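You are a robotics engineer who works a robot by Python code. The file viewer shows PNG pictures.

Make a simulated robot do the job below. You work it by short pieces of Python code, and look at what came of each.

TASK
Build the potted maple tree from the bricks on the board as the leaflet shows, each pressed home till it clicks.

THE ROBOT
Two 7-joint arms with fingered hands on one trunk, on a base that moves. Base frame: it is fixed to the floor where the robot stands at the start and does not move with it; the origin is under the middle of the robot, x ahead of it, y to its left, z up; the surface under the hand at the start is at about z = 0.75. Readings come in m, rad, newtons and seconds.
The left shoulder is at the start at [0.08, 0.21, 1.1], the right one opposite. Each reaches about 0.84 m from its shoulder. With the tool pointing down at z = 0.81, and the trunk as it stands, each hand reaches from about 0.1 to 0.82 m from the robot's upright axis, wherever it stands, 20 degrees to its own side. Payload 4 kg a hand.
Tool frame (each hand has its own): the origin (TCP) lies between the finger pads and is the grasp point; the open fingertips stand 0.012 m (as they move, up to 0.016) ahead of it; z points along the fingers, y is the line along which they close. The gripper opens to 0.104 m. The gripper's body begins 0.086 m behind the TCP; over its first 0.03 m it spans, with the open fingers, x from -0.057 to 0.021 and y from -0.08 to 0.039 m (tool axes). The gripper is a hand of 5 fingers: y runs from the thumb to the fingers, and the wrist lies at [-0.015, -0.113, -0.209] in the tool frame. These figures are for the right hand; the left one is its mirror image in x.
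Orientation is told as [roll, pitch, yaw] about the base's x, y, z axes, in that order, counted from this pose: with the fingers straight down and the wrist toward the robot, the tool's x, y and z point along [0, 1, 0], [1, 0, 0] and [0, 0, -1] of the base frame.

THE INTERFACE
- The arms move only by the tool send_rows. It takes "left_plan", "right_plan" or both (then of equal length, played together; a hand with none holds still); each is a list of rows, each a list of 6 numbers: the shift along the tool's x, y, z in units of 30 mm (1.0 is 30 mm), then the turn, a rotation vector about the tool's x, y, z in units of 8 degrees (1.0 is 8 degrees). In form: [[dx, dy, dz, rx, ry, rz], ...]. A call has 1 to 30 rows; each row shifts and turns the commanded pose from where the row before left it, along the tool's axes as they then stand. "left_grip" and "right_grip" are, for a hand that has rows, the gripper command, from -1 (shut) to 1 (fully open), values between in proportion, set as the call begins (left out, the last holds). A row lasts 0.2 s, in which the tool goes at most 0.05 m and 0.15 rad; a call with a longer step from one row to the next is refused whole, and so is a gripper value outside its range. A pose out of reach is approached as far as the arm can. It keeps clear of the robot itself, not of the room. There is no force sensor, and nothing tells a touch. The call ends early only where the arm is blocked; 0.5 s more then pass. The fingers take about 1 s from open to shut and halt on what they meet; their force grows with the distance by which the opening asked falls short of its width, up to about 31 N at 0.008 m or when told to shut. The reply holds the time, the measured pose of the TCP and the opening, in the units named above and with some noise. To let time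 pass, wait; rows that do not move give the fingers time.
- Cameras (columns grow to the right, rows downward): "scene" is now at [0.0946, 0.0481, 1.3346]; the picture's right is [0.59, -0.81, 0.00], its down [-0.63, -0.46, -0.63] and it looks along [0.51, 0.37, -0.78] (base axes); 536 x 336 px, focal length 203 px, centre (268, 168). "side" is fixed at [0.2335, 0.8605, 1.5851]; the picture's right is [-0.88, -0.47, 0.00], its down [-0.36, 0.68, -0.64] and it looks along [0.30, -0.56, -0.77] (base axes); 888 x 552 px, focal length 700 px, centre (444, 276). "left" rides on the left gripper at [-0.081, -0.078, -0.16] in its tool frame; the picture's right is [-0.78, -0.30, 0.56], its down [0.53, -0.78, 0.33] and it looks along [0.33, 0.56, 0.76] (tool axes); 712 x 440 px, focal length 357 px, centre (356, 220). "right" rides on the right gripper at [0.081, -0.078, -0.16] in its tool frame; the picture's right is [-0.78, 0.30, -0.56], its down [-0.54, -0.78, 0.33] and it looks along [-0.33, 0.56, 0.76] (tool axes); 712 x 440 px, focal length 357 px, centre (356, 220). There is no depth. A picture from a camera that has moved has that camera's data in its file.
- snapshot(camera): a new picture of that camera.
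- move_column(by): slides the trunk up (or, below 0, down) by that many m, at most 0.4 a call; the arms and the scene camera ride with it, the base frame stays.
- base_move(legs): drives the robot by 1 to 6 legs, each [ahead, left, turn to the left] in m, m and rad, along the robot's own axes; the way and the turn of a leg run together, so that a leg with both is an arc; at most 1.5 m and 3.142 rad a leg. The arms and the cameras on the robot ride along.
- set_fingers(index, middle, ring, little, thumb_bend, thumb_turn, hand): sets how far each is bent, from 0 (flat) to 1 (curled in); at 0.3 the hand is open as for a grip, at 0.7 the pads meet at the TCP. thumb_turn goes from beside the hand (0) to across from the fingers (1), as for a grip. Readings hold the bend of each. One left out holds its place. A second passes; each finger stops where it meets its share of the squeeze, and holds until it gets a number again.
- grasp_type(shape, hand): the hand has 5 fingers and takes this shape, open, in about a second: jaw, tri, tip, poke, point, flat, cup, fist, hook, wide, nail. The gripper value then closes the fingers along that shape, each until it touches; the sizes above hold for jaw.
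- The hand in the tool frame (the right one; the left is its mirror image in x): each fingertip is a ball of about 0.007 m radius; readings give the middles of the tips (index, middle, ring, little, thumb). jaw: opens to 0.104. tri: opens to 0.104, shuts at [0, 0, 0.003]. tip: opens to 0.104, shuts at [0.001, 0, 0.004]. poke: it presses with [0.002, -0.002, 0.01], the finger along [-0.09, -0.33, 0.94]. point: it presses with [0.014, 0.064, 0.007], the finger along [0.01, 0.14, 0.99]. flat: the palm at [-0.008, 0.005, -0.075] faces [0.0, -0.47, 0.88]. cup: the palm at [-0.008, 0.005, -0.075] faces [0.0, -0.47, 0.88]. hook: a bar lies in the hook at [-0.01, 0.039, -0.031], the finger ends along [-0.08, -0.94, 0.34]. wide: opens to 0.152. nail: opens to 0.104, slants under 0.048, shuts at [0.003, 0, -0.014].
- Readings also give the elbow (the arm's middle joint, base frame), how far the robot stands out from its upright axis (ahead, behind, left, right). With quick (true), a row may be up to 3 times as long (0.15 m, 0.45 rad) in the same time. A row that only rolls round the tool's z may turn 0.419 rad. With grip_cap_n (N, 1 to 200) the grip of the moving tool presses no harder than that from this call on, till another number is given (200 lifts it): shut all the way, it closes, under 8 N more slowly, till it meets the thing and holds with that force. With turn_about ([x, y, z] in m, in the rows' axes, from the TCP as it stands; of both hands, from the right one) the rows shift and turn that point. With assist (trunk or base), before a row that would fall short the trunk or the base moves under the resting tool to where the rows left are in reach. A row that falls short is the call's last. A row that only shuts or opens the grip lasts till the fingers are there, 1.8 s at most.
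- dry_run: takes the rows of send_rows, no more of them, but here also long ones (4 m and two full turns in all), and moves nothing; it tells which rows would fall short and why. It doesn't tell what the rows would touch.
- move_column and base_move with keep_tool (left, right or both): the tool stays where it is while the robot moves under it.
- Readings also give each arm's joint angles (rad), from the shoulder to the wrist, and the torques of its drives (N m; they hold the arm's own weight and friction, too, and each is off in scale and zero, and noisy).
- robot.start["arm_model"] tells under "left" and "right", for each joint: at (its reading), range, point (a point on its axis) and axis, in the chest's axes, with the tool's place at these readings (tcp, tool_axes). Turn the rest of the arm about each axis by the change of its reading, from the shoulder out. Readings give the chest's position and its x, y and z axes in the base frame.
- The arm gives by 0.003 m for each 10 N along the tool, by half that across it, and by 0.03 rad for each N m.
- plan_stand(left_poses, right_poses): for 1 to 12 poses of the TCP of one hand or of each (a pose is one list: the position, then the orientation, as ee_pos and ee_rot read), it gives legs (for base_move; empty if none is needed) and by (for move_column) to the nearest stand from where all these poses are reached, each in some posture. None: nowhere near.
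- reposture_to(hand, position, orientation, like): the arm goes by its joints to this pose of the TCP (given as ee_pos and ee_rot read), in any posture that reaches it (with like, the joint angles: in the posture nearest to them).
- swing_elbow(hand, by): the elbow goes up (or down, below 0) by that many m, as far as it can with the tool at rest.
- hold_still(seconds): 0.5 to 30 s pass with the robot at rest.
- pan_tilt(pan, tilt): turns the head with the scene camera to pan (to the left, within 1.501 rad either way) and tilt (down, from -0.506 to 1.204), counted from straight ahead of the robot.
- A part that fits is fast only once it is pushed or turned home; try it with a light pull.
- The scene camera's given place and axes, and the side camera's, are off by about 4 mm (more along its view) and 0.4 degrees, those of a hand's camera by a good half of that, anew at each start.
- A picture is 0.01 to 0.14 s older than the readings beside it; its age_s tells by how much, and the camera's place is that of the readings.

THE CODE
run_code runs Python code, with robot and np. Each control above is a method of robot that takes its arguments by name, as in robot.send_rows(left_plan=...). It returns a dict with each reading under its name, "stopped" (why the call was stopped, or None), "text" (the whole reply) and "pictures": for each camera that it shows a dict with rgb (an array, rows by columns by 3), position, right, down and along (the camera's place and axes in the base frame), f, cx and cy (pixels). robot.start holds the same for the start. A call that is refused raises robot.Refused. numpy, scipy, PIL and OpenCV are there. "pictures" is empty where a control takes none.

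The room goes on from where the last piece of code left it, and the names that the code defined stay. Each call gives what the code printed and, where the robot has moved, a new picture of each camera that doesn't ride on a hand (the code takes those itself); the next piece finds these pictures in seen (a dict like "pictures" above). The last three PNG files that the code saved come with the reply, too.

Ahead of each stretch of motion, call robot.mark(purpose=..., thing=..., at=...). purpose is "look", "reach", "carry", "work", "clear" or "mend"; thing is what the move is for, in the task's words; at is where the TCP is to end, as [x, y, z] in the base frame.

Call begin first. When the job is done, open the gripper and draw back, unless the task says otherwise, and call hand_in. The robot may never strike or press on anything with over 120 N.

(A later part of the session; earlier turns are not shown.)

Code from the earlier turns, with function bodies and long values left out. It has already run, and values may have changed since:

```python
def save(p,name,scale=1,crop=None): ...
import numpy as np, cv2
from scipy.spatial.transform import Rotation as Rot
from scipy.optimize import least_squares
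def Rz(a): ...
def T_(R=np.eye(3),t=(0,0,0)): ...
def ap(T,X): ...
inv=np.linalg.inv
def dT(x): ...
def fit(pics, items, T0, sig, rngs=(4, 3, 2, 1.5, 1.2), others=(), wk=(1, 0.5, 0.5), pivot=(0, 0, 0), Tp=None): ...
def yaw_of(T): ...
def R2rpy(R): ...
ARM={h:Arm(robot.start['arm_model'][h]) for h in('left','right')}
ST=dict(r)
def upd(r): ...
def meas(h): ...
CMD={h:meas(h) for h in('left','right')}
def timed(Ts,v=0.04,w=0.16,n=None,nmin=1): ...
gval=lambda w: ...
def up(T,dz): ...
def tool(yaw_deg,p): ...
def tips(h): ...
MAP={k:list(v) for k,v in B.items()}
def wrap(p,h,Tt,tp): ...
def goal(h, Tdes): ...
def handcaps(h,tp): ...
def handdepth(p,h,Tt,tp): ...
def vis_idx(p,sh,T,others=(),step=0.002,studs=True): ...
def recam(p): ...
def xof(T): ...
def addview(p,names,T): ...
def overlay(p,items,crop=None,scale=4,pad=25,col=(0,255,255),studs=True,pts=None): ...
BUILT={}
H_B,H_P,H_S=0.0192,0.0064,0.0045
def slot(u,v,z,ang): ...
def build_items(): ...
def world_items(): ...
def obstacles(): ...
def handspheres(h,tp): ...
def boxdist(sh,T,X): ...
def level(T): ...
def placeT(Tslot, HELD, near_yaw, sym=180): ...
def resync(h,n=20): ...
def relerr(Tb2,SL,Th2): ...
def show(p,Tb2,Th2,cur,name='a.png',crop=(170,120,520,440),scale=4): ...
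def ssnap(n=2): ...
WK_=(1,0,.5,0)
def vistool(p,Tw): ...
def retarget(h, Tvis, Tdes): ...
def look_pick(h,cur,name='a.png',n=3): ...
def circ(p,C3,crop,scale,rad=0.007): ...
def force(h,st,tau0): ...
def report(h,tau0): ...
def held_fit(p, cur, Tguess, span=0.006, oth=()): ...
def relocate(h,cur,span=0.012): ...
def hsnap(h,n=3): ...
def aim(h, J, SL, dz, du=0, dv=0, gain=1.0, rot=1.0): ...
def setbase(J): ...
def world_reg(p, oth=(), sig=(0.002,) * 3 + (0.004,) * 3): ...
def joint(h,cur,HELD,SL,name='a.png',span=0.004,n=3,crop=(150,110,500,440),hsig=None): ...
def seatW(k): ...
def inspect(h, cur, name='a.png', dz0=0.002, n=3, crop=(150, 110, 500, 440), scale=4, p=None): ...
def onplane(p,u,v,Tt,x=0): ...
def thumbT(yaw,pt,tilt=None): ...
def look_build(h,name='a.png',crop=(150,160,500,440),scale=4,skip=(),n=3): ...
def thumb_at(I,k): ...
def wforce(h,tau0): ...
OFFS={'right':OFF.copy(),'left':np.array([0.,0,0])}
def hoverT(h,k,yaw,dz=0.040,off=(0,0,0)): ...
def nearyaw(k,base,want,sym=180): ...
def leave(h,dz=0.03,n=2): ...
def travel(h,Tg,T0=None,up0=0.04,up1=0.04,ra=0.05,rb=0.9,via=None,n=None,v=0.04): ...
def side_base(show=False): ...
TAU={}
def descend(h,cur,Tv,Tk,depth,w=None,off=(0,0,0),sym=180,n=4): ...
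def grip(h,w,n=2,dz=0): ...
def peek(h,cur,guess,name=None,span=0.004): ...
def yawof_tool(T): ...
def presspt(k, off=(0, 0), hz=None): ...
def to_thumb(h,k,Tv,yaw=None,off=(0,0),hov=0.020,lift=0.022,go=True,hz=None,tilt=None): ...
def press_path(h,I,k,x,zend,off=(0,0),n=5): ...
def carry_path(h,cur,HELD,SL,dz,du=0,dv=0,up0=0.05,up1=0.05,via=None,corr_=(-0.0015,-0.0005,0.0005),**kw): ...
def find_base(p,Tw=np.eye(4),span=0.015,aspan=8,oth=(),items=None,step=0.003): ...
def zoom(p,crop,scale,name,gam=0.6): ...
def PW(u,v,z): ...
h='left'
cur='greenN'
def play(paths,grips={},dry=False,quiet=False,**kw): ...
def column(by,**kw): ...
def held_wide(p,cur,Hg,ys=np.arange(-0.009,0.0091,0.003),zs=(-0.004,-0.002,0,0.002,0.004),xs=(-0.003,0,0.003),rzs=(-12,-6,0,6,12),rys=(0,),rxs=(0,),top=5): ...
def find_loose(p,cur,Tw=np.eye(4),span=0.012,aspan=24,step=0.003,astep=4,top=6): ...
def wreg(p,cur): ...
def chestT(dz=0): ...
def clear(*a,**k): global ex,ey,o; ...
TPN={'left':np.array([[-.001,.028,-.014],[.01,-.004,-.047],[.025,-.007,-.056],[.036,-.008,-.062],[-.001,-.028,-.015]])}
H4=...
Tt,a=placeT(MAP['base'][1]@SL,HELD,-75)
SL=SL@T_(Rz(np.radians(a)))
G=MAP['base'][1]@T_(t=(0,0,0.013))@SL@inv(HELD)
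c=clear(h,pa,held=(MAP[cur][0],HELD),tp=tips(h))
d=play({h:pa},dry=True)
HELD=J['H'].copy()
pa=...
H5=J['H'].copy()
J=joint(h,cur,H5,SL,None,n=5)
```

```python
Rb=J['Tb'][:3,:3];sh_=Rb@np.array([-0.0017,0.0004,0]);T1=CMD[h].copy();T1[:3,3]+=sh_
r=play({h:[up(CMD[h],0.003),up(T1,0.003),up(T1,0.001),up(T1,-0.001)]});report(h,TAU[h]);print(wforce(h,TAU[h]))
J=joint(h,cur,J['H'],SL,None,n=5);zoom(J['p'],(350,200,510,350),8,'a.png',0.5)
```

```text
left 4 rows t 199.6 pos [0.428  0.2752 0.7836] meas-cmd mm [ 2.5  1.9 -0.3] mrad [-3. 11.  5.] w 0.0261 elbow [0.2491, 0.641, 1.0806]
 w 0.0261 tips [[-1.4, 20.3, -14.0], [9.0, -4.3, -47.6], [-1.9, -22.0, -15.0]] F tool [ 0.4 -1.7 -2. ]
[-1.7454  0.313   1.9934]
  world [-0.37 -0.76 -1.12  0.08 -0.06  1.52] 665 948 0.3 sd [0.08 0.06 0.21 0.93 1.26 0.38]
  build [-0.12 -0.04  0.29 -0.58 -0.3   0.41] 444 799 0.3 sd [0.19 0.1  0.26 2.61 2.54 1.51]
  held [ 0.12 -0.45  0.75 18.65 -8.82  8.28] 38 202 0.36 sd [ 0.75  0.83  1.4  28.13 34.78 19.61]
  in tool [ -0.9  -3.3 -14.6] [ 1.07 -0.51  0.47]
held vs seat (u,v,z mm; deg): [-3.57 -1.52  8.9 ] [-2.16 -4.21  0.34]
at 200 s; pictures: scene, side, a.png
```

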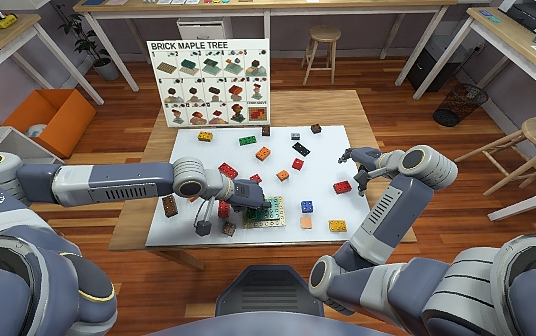

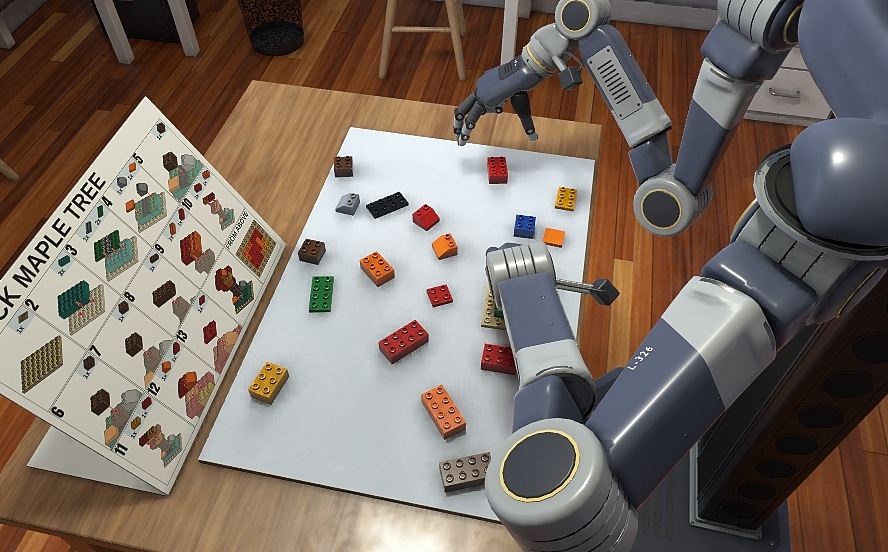

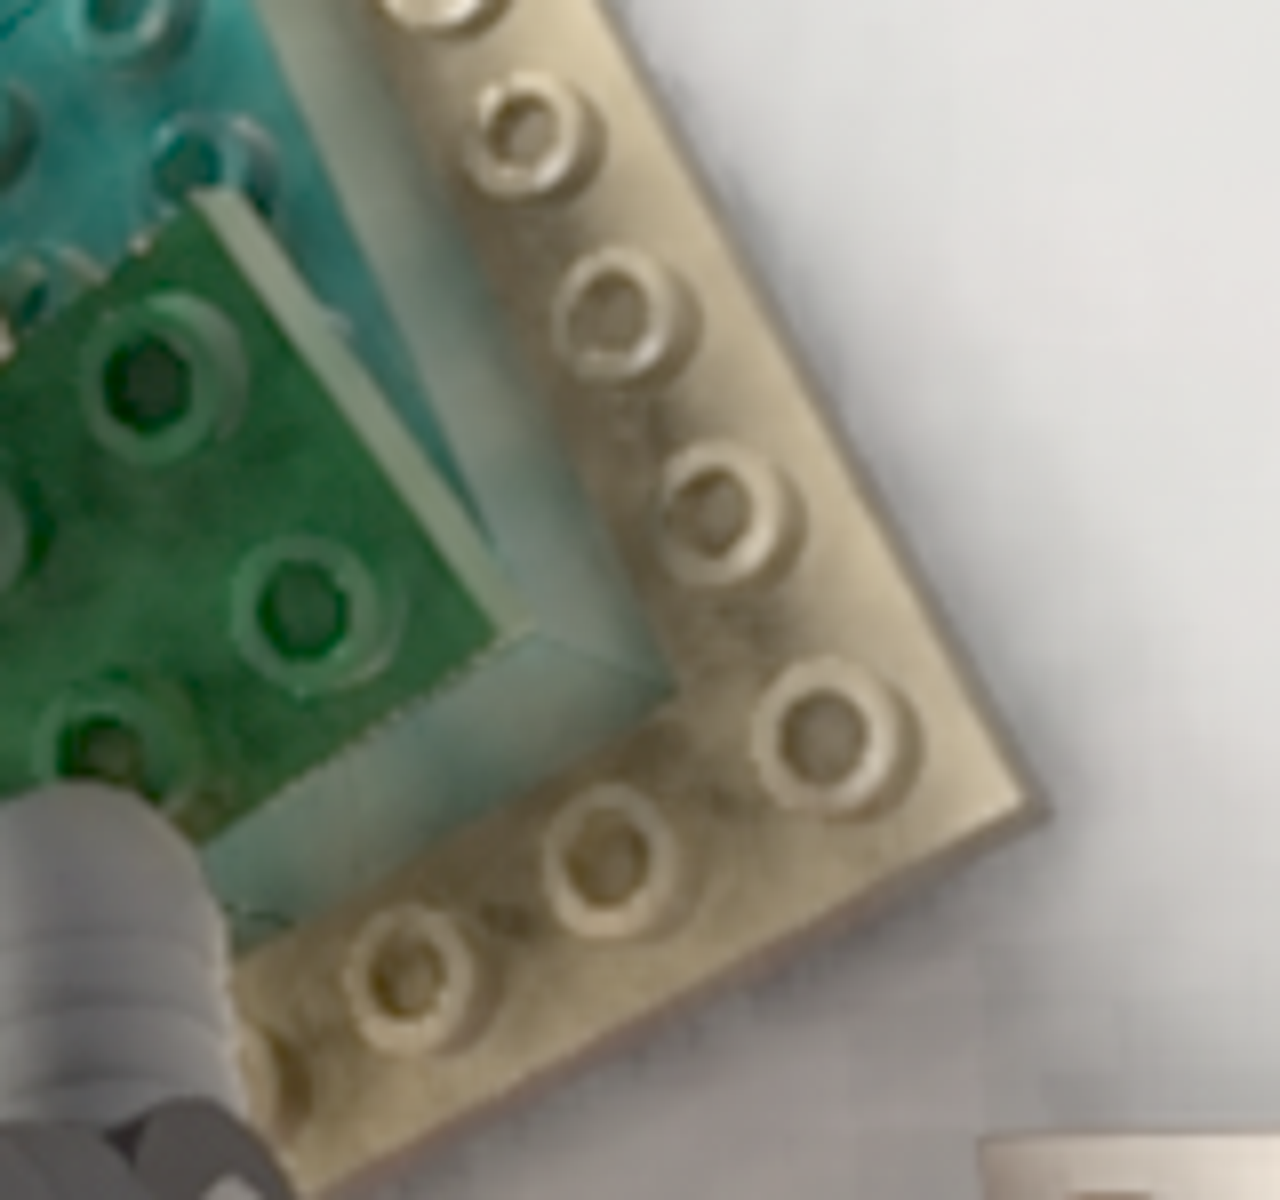

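```python
p=J['p'];Hg=inv(p['tool'])@J['Tb']@up(SL,0.007)
Hx=held_wide(p,cur,Hg,ys=(-.004,-.002,0,.002),zs=(-.004,-.002,0,.002,.004),xs=(-.002,0,.002),rzs=(-4,0,4),rys=(-5,0,5),rxs=(-35,-28,-21,-14,14,21,28,35),top=10)
x=relerr(J['Tb'],SL,p['tool']@Hx)
C=np.array([[sx*0.0319,sy*0.0159,z] for z in (0,0.0057) for sx in(-1,1) for sy in(-1,1)])
print(np.round(ap(inv(J['Tb']@T_(t=SL[:3,3]))@p['tool']@Hx,C)*1000,1))
print('tips vs seat',np.round(ap(inv(J['Tb']@T_(t=SL[:3,3]))@p['tool'],p['tips'][[0,4]])*1000,1))
save(overlay(p,[(MAP[cur][0],p['tool']@Hx)],(310,200,480,360),6),'b.png');zoom(p,(310,200,480,360),7,'a.png',0.45)
```

```text
wide: in tool [  0.   -1.4 -11.3] rot vs guess (tool axes) [-26.4  -2.8  -3.3] 94 197
held vs seat (u,v,z mm; deg): [-1.53 -0.39  5.77] [ -2.96 -26.55   1.41]
[[-16.1  30.9  -3.1]
 [ 12.3  32.   11.1]
 [-15.4 -32.8   0.4]
 [ 13.1 -31.7  14.6]
 [-18.7  31.2   2. ]
 [  9.8  32.3  16.2]
 [-17.9 -32.5   5.5]
 [ 10.5 -31.4  19.7]]
tips vs seat [[ 20.   -2.1   9. ]
 [-22.3  -2.4   8.7]]
at 200 s; pictures: b.png, a.png
```

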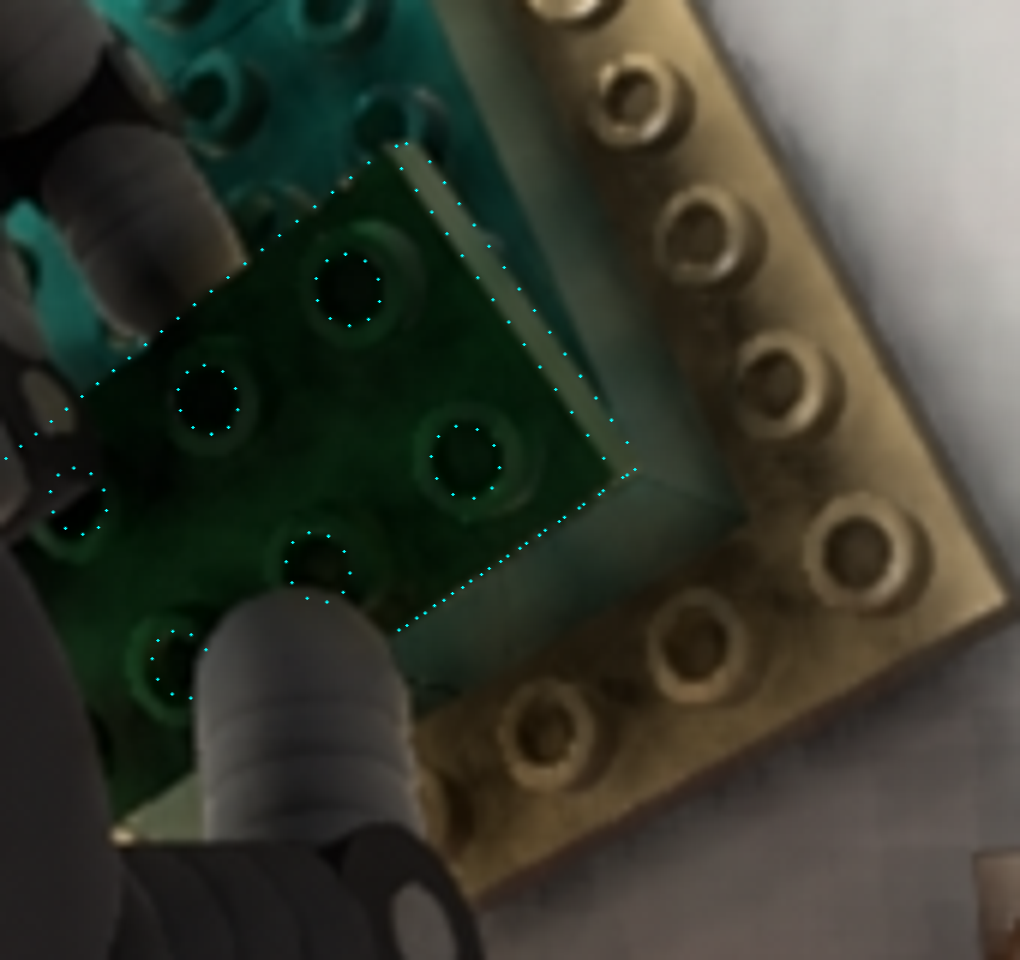

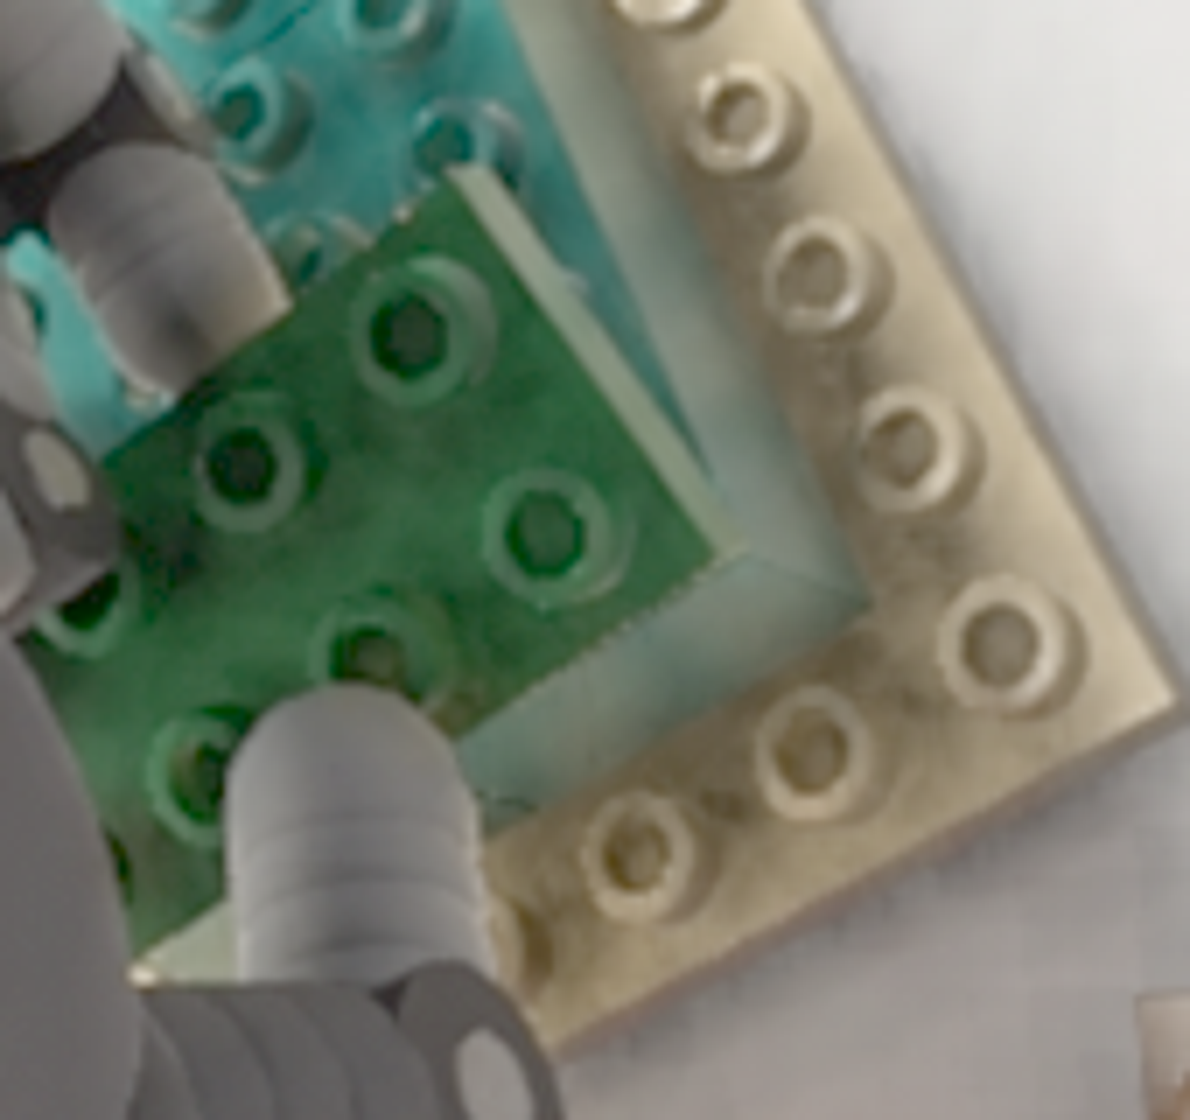

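```python
robot.mark(purpose='carry',thing='green 2x4 plate, let it down on the studs',at=[float(a) for a in up(CMD[h],0.002)[:3,3]])
r=play({h:[up(CMD[h],0.001),up(CMD[h],0.002)]},{h:gval(0.045)});report(h,TAU[h])
I=look_build(h,None,n=4);p=I['p'];Hg=inv(p['tool'])@I['Tb']@up(SL,0.004)
Hx=held_wide(p,cur,Hg,ys=(-.004,-.002,0,.002,.004),zs=(-.002,0,.002),xs=(-.002,0,.002),rzs=(-4,0,4),rys=(0,),rxs=(-21,-14,-7,0,7),top=10)
x=relerr(I['Tb'],SL,p['tool']@Hx)
save(overlay(p,[(MAP[cur][0],p['tool']@Hx)],(310,200,480,360),6),'b.png');zoom(p,(310,200,480,360),7,'a.png',0.45)
```

```text
left 2 rows t 200.5 pos [0.4266 0.275  0.7857] meas-cmd mm [ 1.1  1.7 -0.2] mrad [-3. 11.  5.] w 0.0465 elbow [0.2507, 0.6379, 1.0777]
 w 0.0465 tips [[-1.2, 30.4, -13.4], [9.0, -4.3, -47.6], [-0.6, -30.8, -13.8]] F tool [-0.1 -0.1  0.1]
  world [ 0.8 -1.8 -1.2 -0.4  0.2 -0.6] 645 build [-0.1 -0.   0.4  0.1 -0.3 -0.3] 509 1089
  wide: in tool [-2.4 -4.9 -7.3] rot vs guess (tool axes) [ 5.1 -1.   6.7] 88 258
held vs seat (u,v,z mm; deg): [-4.34 -1.36  3.29] [-0.78  5.59 -6.38]
at 201 s; pictures: scene, side, b.png, a.png
```

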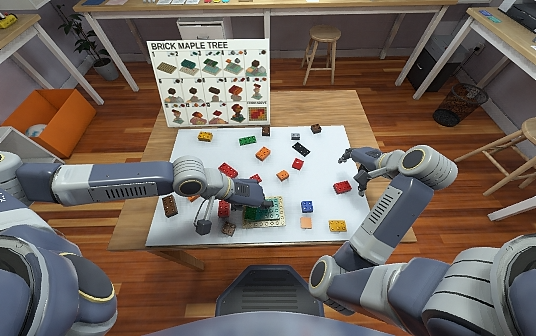

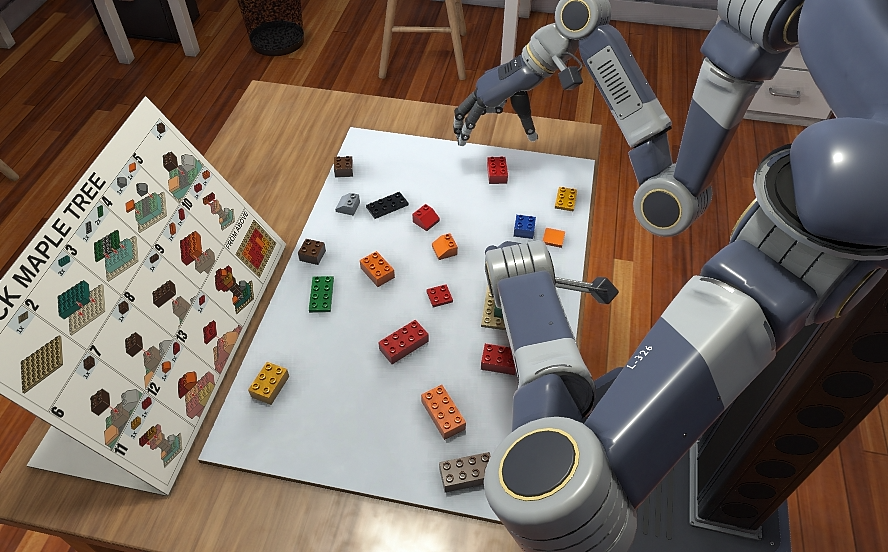

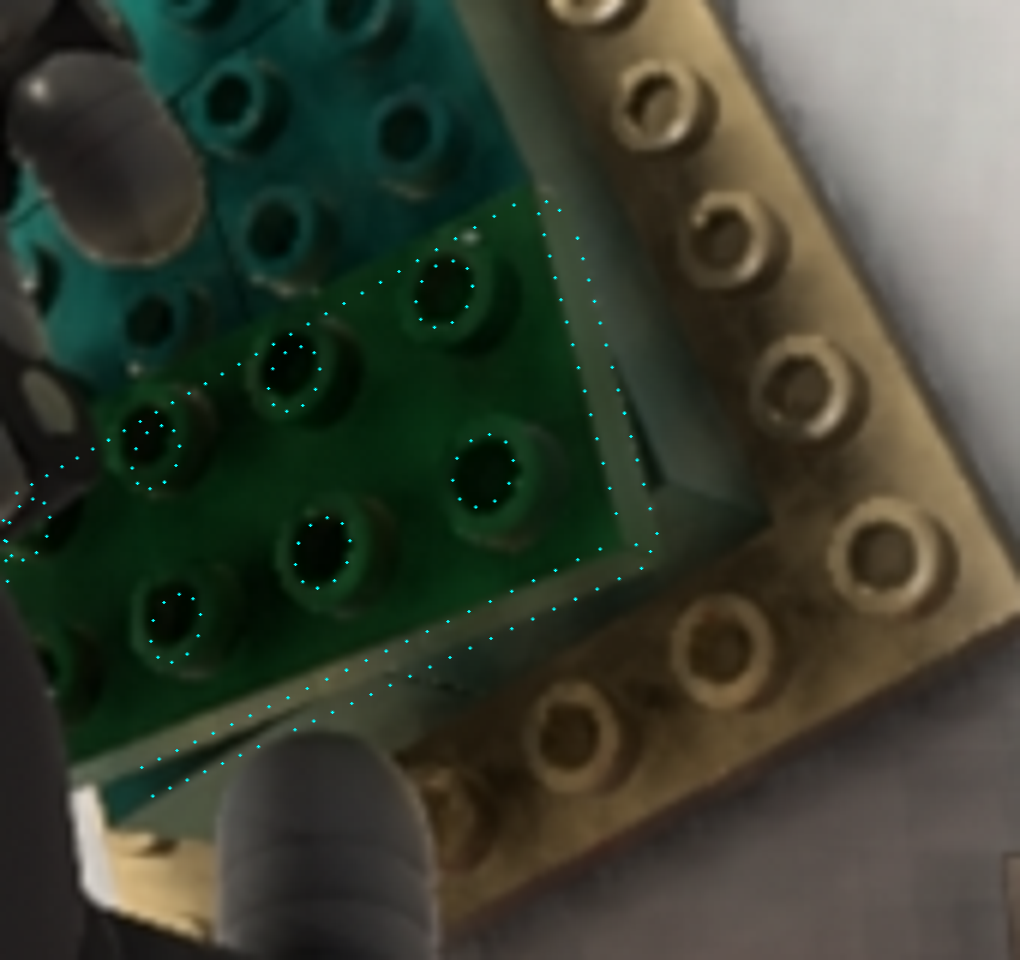

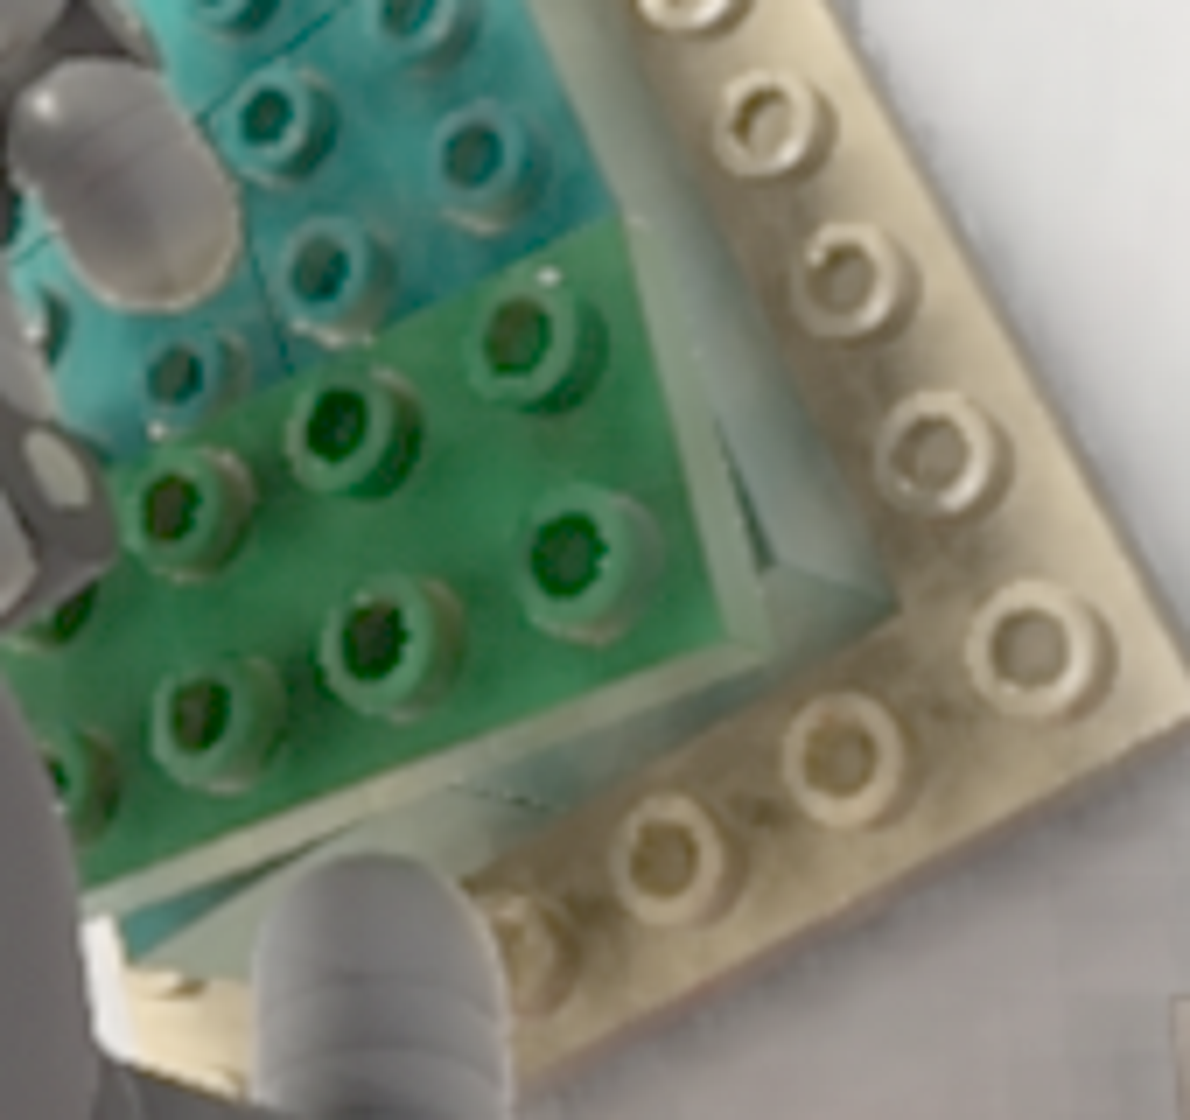

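```python
Hx2=held_wide(p,cur,Hx,ys=(-.002,0,.002),zs=(-.002,0,.002,.004),xs=(-.002,0,.002),rzs=(-3,0,3),rys=(-4,0,4),rxs=(-4,0,4,8,12),top=14)
x=relerr(I['Tb'],SL,p['tool']@Hx2)
Lc=inv(I['Tb']@T_(t=SL[:3,3]))@p['tool']
print(np.round(ap(Lc@Hx2,C)*1000,1))
print('tips vs seat',np.round(ap(Lc,p['tips'][[0,4]])*1000,1))
save(overlay(p,[(MAP[cur][0],p['tool']@Hx2)],(310,200,480,360),6),'b.png')
```

```text
wide: in tool [-2.3 -3.2 -8. ] rot vs guess (tool axes) [-4.4  1.5  2.3] 130 259
held vs seat (u,v,z mm; deg): [-2.62 -1.3   4.08] [ 1.1   1.5  -8.82]
[[-13.4  32.7   5.1]
 [ 18.   27.8   4.2]
 [-23.2 -30.4   4. ]
 [  8.2 -35.3   3.1]
 [-13.3  32.5  10.8]
 [ 18.1  27.7   9.9]
 [-23.1 -30.5   9.7]
 [  8.3 -35.4   8.8]]
tips vs seat [[ 30.8  -0.7  10.5]
 [-30.4   0.2   9.1]]
at 201 s; pictures: b.png
```

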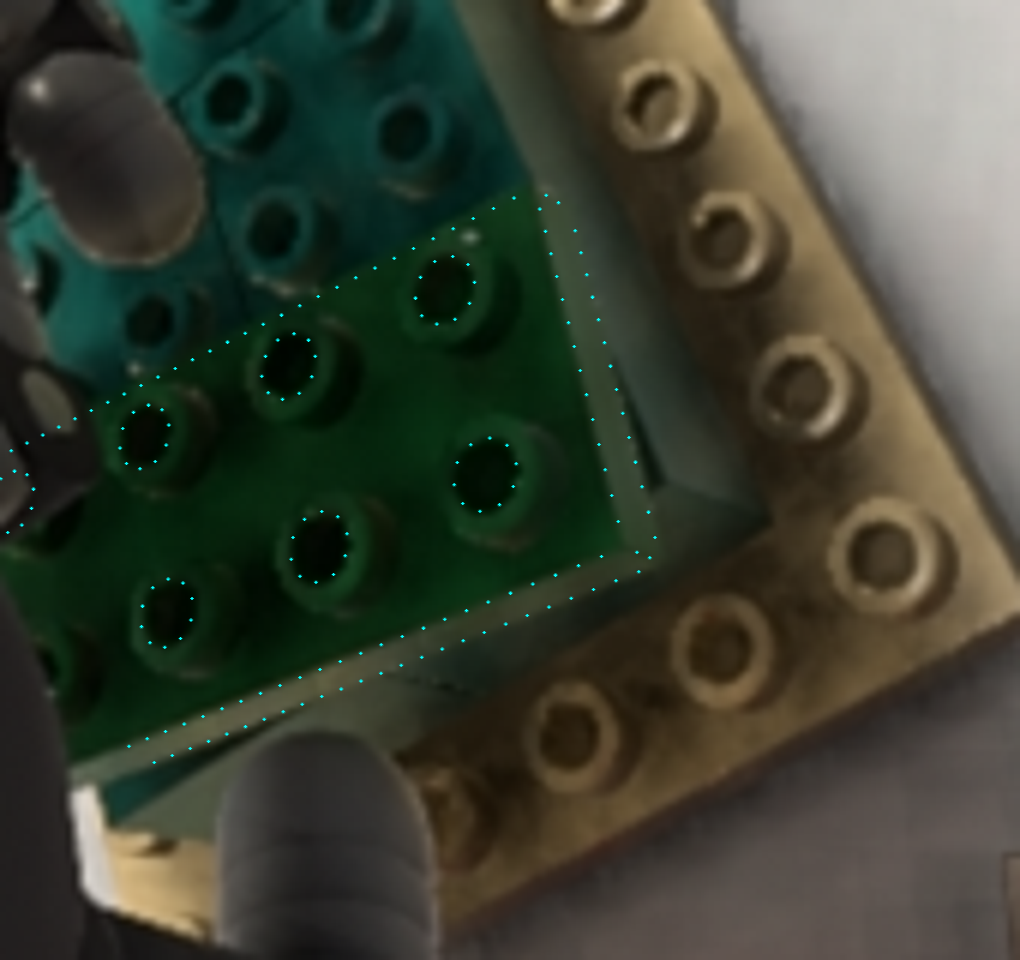

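```python
setbase(I);ON={}   # pieces lying loose on the build: local pose
ON['greenN']=inv(I['Tb'])@p['tool']@Hx2
T=ON['greenN'];ON['greenN']=T_(Rz(np.arctan2(T[1,0],T[0,0])),[T[0,3],T[1,3],SL[2,3]+0.0043]);SLOT={'greenN':SL.copy()}
BUILT['greenN']=ON['greenN'].copy()
yb=nearyaw('black',90,-30);Gl=hoverT('left','black',yb,0.025)
T1=up(CMD['left'],0.03)
pl=leave('left',0.03,3)+travel('left',Gl,T0=T1,up0=0.03,up1=0.04)
print(yb,len(pl),clear('left',pl[1:],tp=TPN['left']));d=play({'left':pl+[up(Gl,-0.036)]},dry=True)
Tp=MAP['base'][1]@ON['greenN'];yr=yaw_of(Tp);yr-=180*np.round((yr-15)/180)
Gr=tool(yr,Tp[:3,3]+[0,0,0.035]-OFFS['right'])
pr=travel('right',Gr,up0=0.02,up1=0.03);print(yr,len(pr),clear('right',pr));d=play({'right':pr+[up(Gr,-0.03)]},dry=True)
```

```text
-31.210811872922676 15 [(11.3, 'greenN', 0.0), (21.0, 'tealC', 0.0), (21.1, 'tealB2', 0.0), (23.1, 'black', 13.0)]
16 rows every row is in reach
left fingertips at the last pose, as now bent (base frame): [[0.734, 0.16, 0.762], [0.71, 0.186, 0.795], [0.716, 0.201, 0.804], [0.721, 0.211, 0.81], [0.682, 0.192, 0.762]]
9.680619181890933 11 [(27.7, 'greenN', 10.0), (32.4, 'tealB2', 10.0), (36.1, 'tealC', 10.0), (43.1, 'base', 10.0)]
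12 rows every row is in reach
right fingertips at the last pose, as now bent (base frame): [[0.477, 0.294, 0.795], [0.481, 0.276, 0.794], [0.419, 0.249, 0.854], [0.42, 0.238, 0.859], [0.363, 0.265, 0.796]]
at 201 s; pictures: scene, side
```

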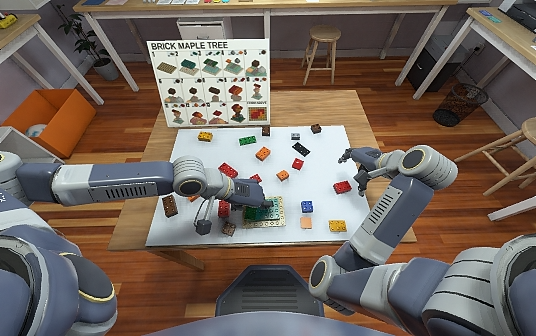

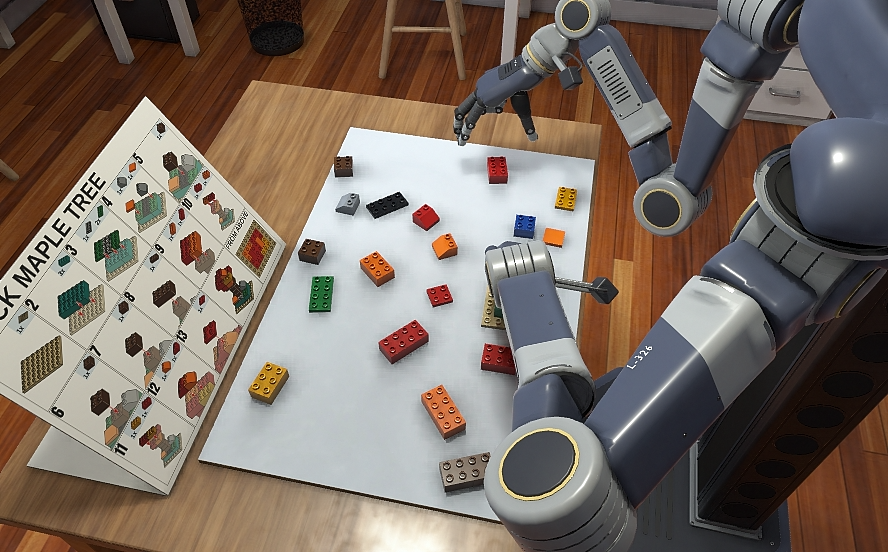

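```python
robot.mark(purpose='clear',thing='left hand off the pot, toward the black plate',at=[float(a) for a in Gl[:3,3]])
r=play({'left':pl})
side_base()
def armpts(h):
    o_=ARM[h].ik(inv(chestT())@meas(h),np.array(ST[h+'_joint angles']),1);return ap(chestT(),o_[2])
print(np.round(ap(inv(MAP['base'][1]),armpts('left')),3))
print(np.round(ap(inv(MAP['base'][1])@Gr,[[-.015,-.113,-.209],[.081,-.078,-.16],[0,0.03,-.1]]),3))
```

```text
left 15 rows t 204.0 pos [0.7096 0.1749 0.7826] meas-cmd mm [ 1.6  0.8 -4. ] mrad [ 1. 10. -3.] w 0.045 elbow [0.4191, 0.4609, 1.0625]
  side: base moved [ 0.  -0.4  0.   0.  -0.   1. ] 279 683
[[-0.204 -0.236  0.447]
 [-0.204 -0.236  0.377]
 [-0.199 -0.149  0.353]
 [-0.207  0.055  0.299]
 [-0.115  0.082  0.28 ]
 [ 0.06   0.177  0.232]
 [ 0.092  0.204  0.176]]
[[-0.037 -0.114  0.273]
 [-0.126 -0.065  0.224]
 [-0.03   0.03   0.164]]
at 204 s; pictures: scene, side
```

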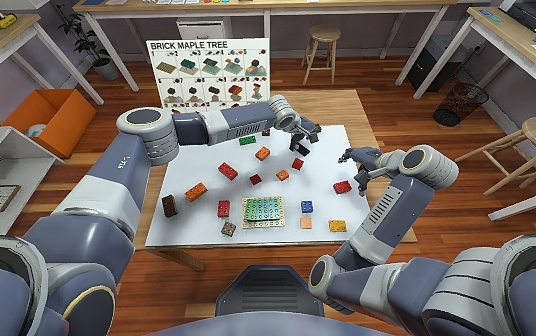

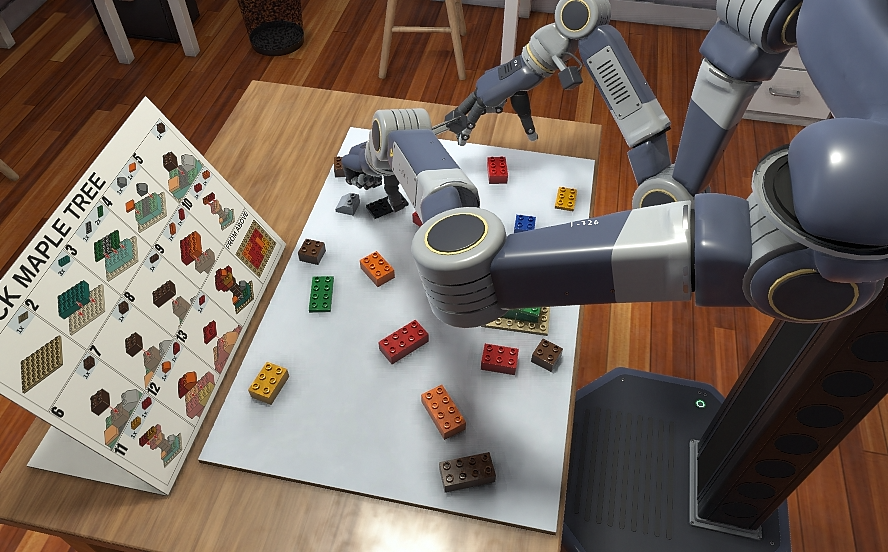

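```python
def resync(h,n=14):
    rs=np.random.RandomState(1);Xs=[];Bs=[]
    for i in range(n):
        x=np.r_[rs.uniform(-0.12,0.12,3),rs.uniform(-0.7,0.7,3)]
        d=robot.dry_run(**{h+'_plan':[[float(a) for a in np.r_[x[:3]/0.03,x[3:]/np.radians(8)]]]})
        k=h+' fingertips at the last pose, as now bent (base frame)'
        if k in d: Xs.append(T_(Rot.from_rotvec(x[3:]).as_matrix(),x[:3]));Bs.append(np.array(d[k]))
    def f(z):
        T=CMD[h]@dT(z[:6]);tp=tips(h)+z[6:].reshape(5,3)
        return np.r_[np.concatenate([(ap(T@X,tp)-B).ravel() for X,B in zip(Xs,Bs)]),z[6:]*0.05]
    s_=least_squares(f,np.zeros(21));print('  resync',h,len(Xs),np.round(s_.x[:6]*1000,1),'rms',round(np.std(s_.fun)*1000,2),'tips',np.round(s_.x[6:9]*1000,1),np.round(s_.x[18:]*1000,1))
    return CMD[h]@dT(s_.x[:6]),s_.x[:6]*1000,np.std(s_.fun)*1000
Tl=resync('left');Tr=resync('right')
```

```text
resync left 14 [ 2.2 -0.3  2.4  3.9 -5.8 -1.7] rms 0.26 tips [ 0.  -0.4 -0.6] [-0.2  0.3  0.3]
  resync right 14 [-0.7 -3.1 -1.1 -1.8  0.2 -0.7] rms 0.26 tips [-0.3 -0.1  0.8] [0.1 0.7 0.1]
at 204 s; pictures: scene, side
```

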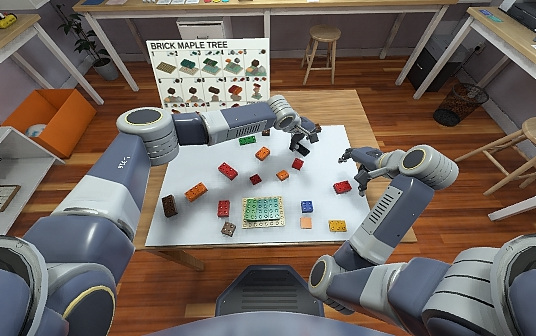

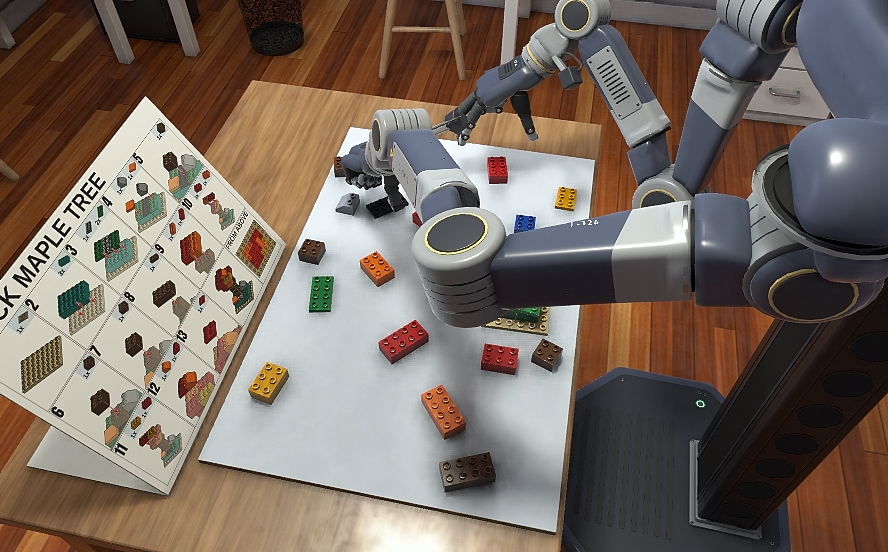

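```python
CMD['left']=Tl[0];CMD['right']=Tr[0];OFFS['left']=np.array([-0.0005,0,0]);OFFS['right']=np.array([-0.0005,0,0])
h='right';cur='greenN'
Tp=MAP['base'][1]@ON[cur];Gr=tool(yr,Tp[:3,3]+[0,0,0.030]-OFFS[h])
def bez(Ta,Tb,c1,c2,ra=0.05,rb=0.9,n=200):
    from scipy.spatial.transform import Slerp
    sl=Slerp([0,1],Rot.from_matrix([Ta[:3,:3],Tb[:3,:3]]));out=[]
    for t in np.linspace(0,1,n):
        q=(1-t)**3*Ta[:3,3]+3*(1-t)**2*t*np.array(c1)+3*(1-t)*t*t*np.array(c2)+t**3*Tb[:3,3]
        a=np.clip((t-ra)/(rb-ra),0,1);a=a*a*(3-2*a);out.append(T_(sl(a).as_matrix(),q))
    return out
pr=timed(bez(CMD[h],Gr,PW(0.19,-0.04,0.085),PW(0.0,-0.02,0.10),0,0.7));print(len(pr),clear(h,pr))
print(np.round([ap(inv(MAP['base'][1]),T[:3,3]) for T in pr],3).tolist())
d=play({h:pr},dry=True)
if 'every row' in d['text']:
    robot.mark(purpose='mend',thing='green 2x4 plate, square it on the studs',at=[float(a) for a in up(Gr,-0.025)[:3,3]])
    r=play({h:pr},{h:gval(0.086)})
    I=look_build(h,'a.png',crop=(150,110,500,440),skip=(cur,))
```

```text
12 [(24.7, 'greenN', 11.0), (28.5, 'tealB2', 11.0), (33.5, 'tealC', 11.0), (36.7, 'tealA2', 9.5)]
[[0.265, 0.06, 0.071], [0.248, 0.043, 0.074], [0.221, 0.023, 0.078], [0.192, 0.008, 0.081], [0.162, -0.002, 0.083], [0.132, -0.01, 0.085], [0.1, -0.014, 0.086], [0.067, -0.016, 0.085], [0.031, -0.015, 0.083], [-0.004, -0.01, 0.076], [-0.026, -0.005, 0.067], [-0.034, -0.001, 0.06]]
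12 rows every row is in reach
right fingertips at the last pose, as now bent (base frame): [[0.479, 0.296, 0.82], [0.483, 0.279, 0.819], [0.421, 0.252, 0.879], [0.422, 0.241, 0.884], [0.364, 0.267, 0.821]]
right 12 rows t 206.8 pos [0.4225 0.2795 0.8227] meas-cmd mm [-0.9  1.9  0.1] mrad [-3. -2.  2.] w 0.0867 elbow [0.237, 0.0226, 0.8455]
  world [-1.4  0.8 -0.4  1.2  0.5  0.8] 1500 build [-0.   0.2  0.1  0.4 -0.2  0.8] 466 682
at 207 s; pictures: scene, side, a.png
```

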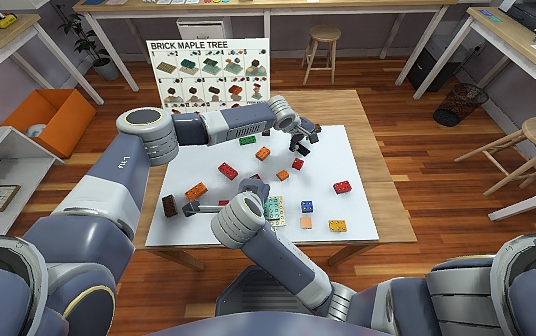

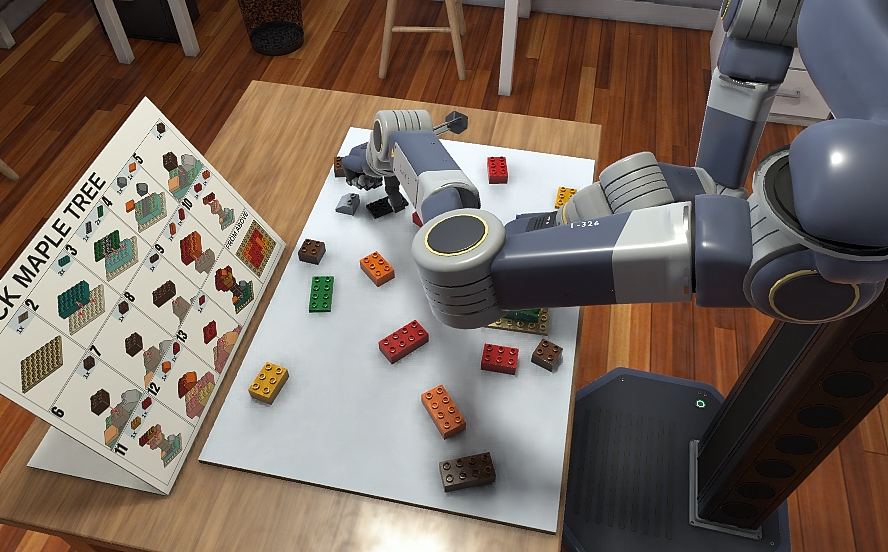

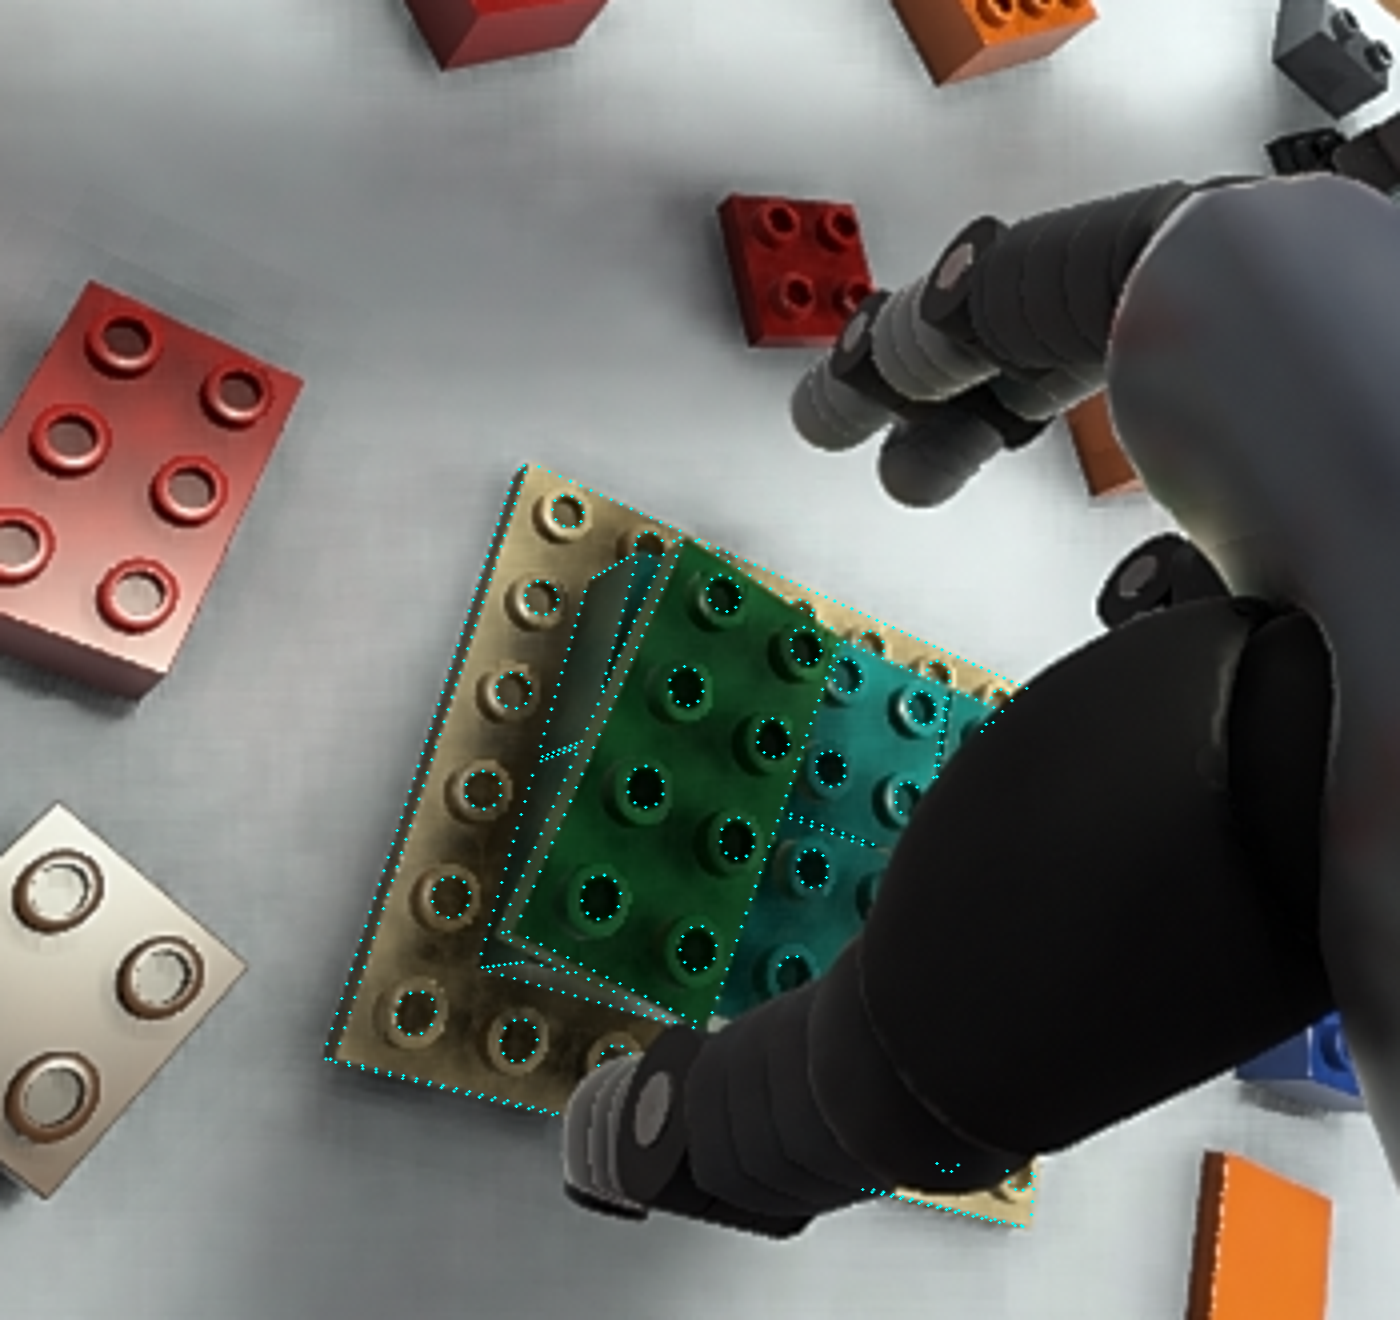

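```python
def on_fit(I,cur,name=None):
    p=I['p'];rest=[(MAP['base'][0],I['Tb'])]+[(MAP[k][0],I['Tb']@T) for k,T in BUILT.items() if k!=cur]
    Th,i=fit([p],[(MAP[cur][0],np.eye(4))],I['Tb']@ON[cur],(.002,.002,.0004,.01,.01,.05),(3,2,1.5,1.2),others=rest,wk=WK_)
    print('  loose piece',i['good'],i['n']);relerr(I['Tb'],SLOT[cur],Th);return Th
def goto_piece(h,p,Th,Hwant):
    # command that puts the seen piece at Hwant (position in the tool, yaw squared)
    Tt=p['tool'];yv=yawof_tool(Tt);y=yaw_of(Th);y+=90*np.round((yv-y)/90)
    R_=tool(y,[0,0,0])[:3,:3];pos=Th[:3,3]-R_@np.array(Hwant)
    return T_(R_@Tt[:3,:3].T@CMD[h][:3,:3],CMD[h][:3,3]+pos-Tt[:3,3]),inv(T_(R_,pos))@Th
Th=on_fit(I,cur);setbase(I)
G,HELD=goto_piece(h,I['p'],Th,(0.0009,-0.0012,0.0052))
pa=[up(G,0.017),up(G,0.008),up(G,0.002),G]
r=play({h:pa},{h:gval(0.078)});TAU[h]=ST[h+'_joint torques']
del BUILT[cur]
J=joint(h,cur,HELD,SL,None)
if abs(J['H'][2,3]-0.0052)<0.0018:
    grip(h,0.0575,2)
    J=joint(h,cur,J['H'],SL,'a.png')
```

```text
loose piece 199 295
held vs seat (u,v,z mm; deg): [-2.58 -1.78  4.39] [ 0.01 -0.07 -9.27]
right 4 rows t 208.8 pos [0.4244 0.2741 0.7987] meas-cmd mm [ 0.6 -1.   1.3] mrad [-5. -1.  1.] w 0.0794 elbow [0.2356, 0.0026, 0.8395]
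  world [-0.62  0.06 -1.17 -0.02  1.26 -0.23] 1446 2231 0.28 sd [0.06 0.04 0.13 0.61 0.47 0.25]
  build [-0.01 -0.08  0.16  0.22 -0.11 -0.41] 382 603 0.26 sd [0.12 0.09 0.24 2.37 2.44 1.31]
  held [ 0.91 -1.73  2.56  6.88 -1.05 16.28] 209 294 0.29 sd [ 0.28  0.3   0.64 12.1  10.12  5.17]
  in tool [2.6 1.9 6.6] [ 0.39 -0.06  0.93]
held vs seat (u,v,z mm; deg): [-2.69  1.37  4.09] [-0.14 -0.51 -8.32]
right 2 rows t 210.3 pos [0.4241 0.2739 0.7985] meas-cmd mm [ 0.3 -1.2  1.1] mrad [-5. -1.  1.] w 0.0569 elbow [0.2356, 0.0026, 0.8395]
 w 0.0569 tips [[9.0, 37.5, 3.4], [-8.7, 37.0, 4.3], [0.1, -37.2, 3.1]] F tool [ 0.3 -0.8 -0.9]
  world [-0.54  0.43 -0.8   0.21  1.26  0.18] 1448 2237 0.28 sd [0.06 0.05 0.14 0.62 0.48 0.25]
  build [ 0.08  0.   -0.08  0.71  0.01 -0.22] 414 620 0.28 sd [0.12 0.09 0.23 2.32 2.39 1.26]
  held [  0.15  -0.53   1.48  -7.03 -10.5   -6.98] 186 270 0.29 sd [ 0.4   0.38  0.82 13.85 12.5   6.14]
  in tool [ 3.2 -0.3  5.2] [-0.4 -0.6 -0.4]
held vs seat (u,v,z mm; deg): [-3.31 -1.35  5.2 ] [-0.73 -0.06 -8.73]
at 210 s; pictures: scene, side, a.png
```

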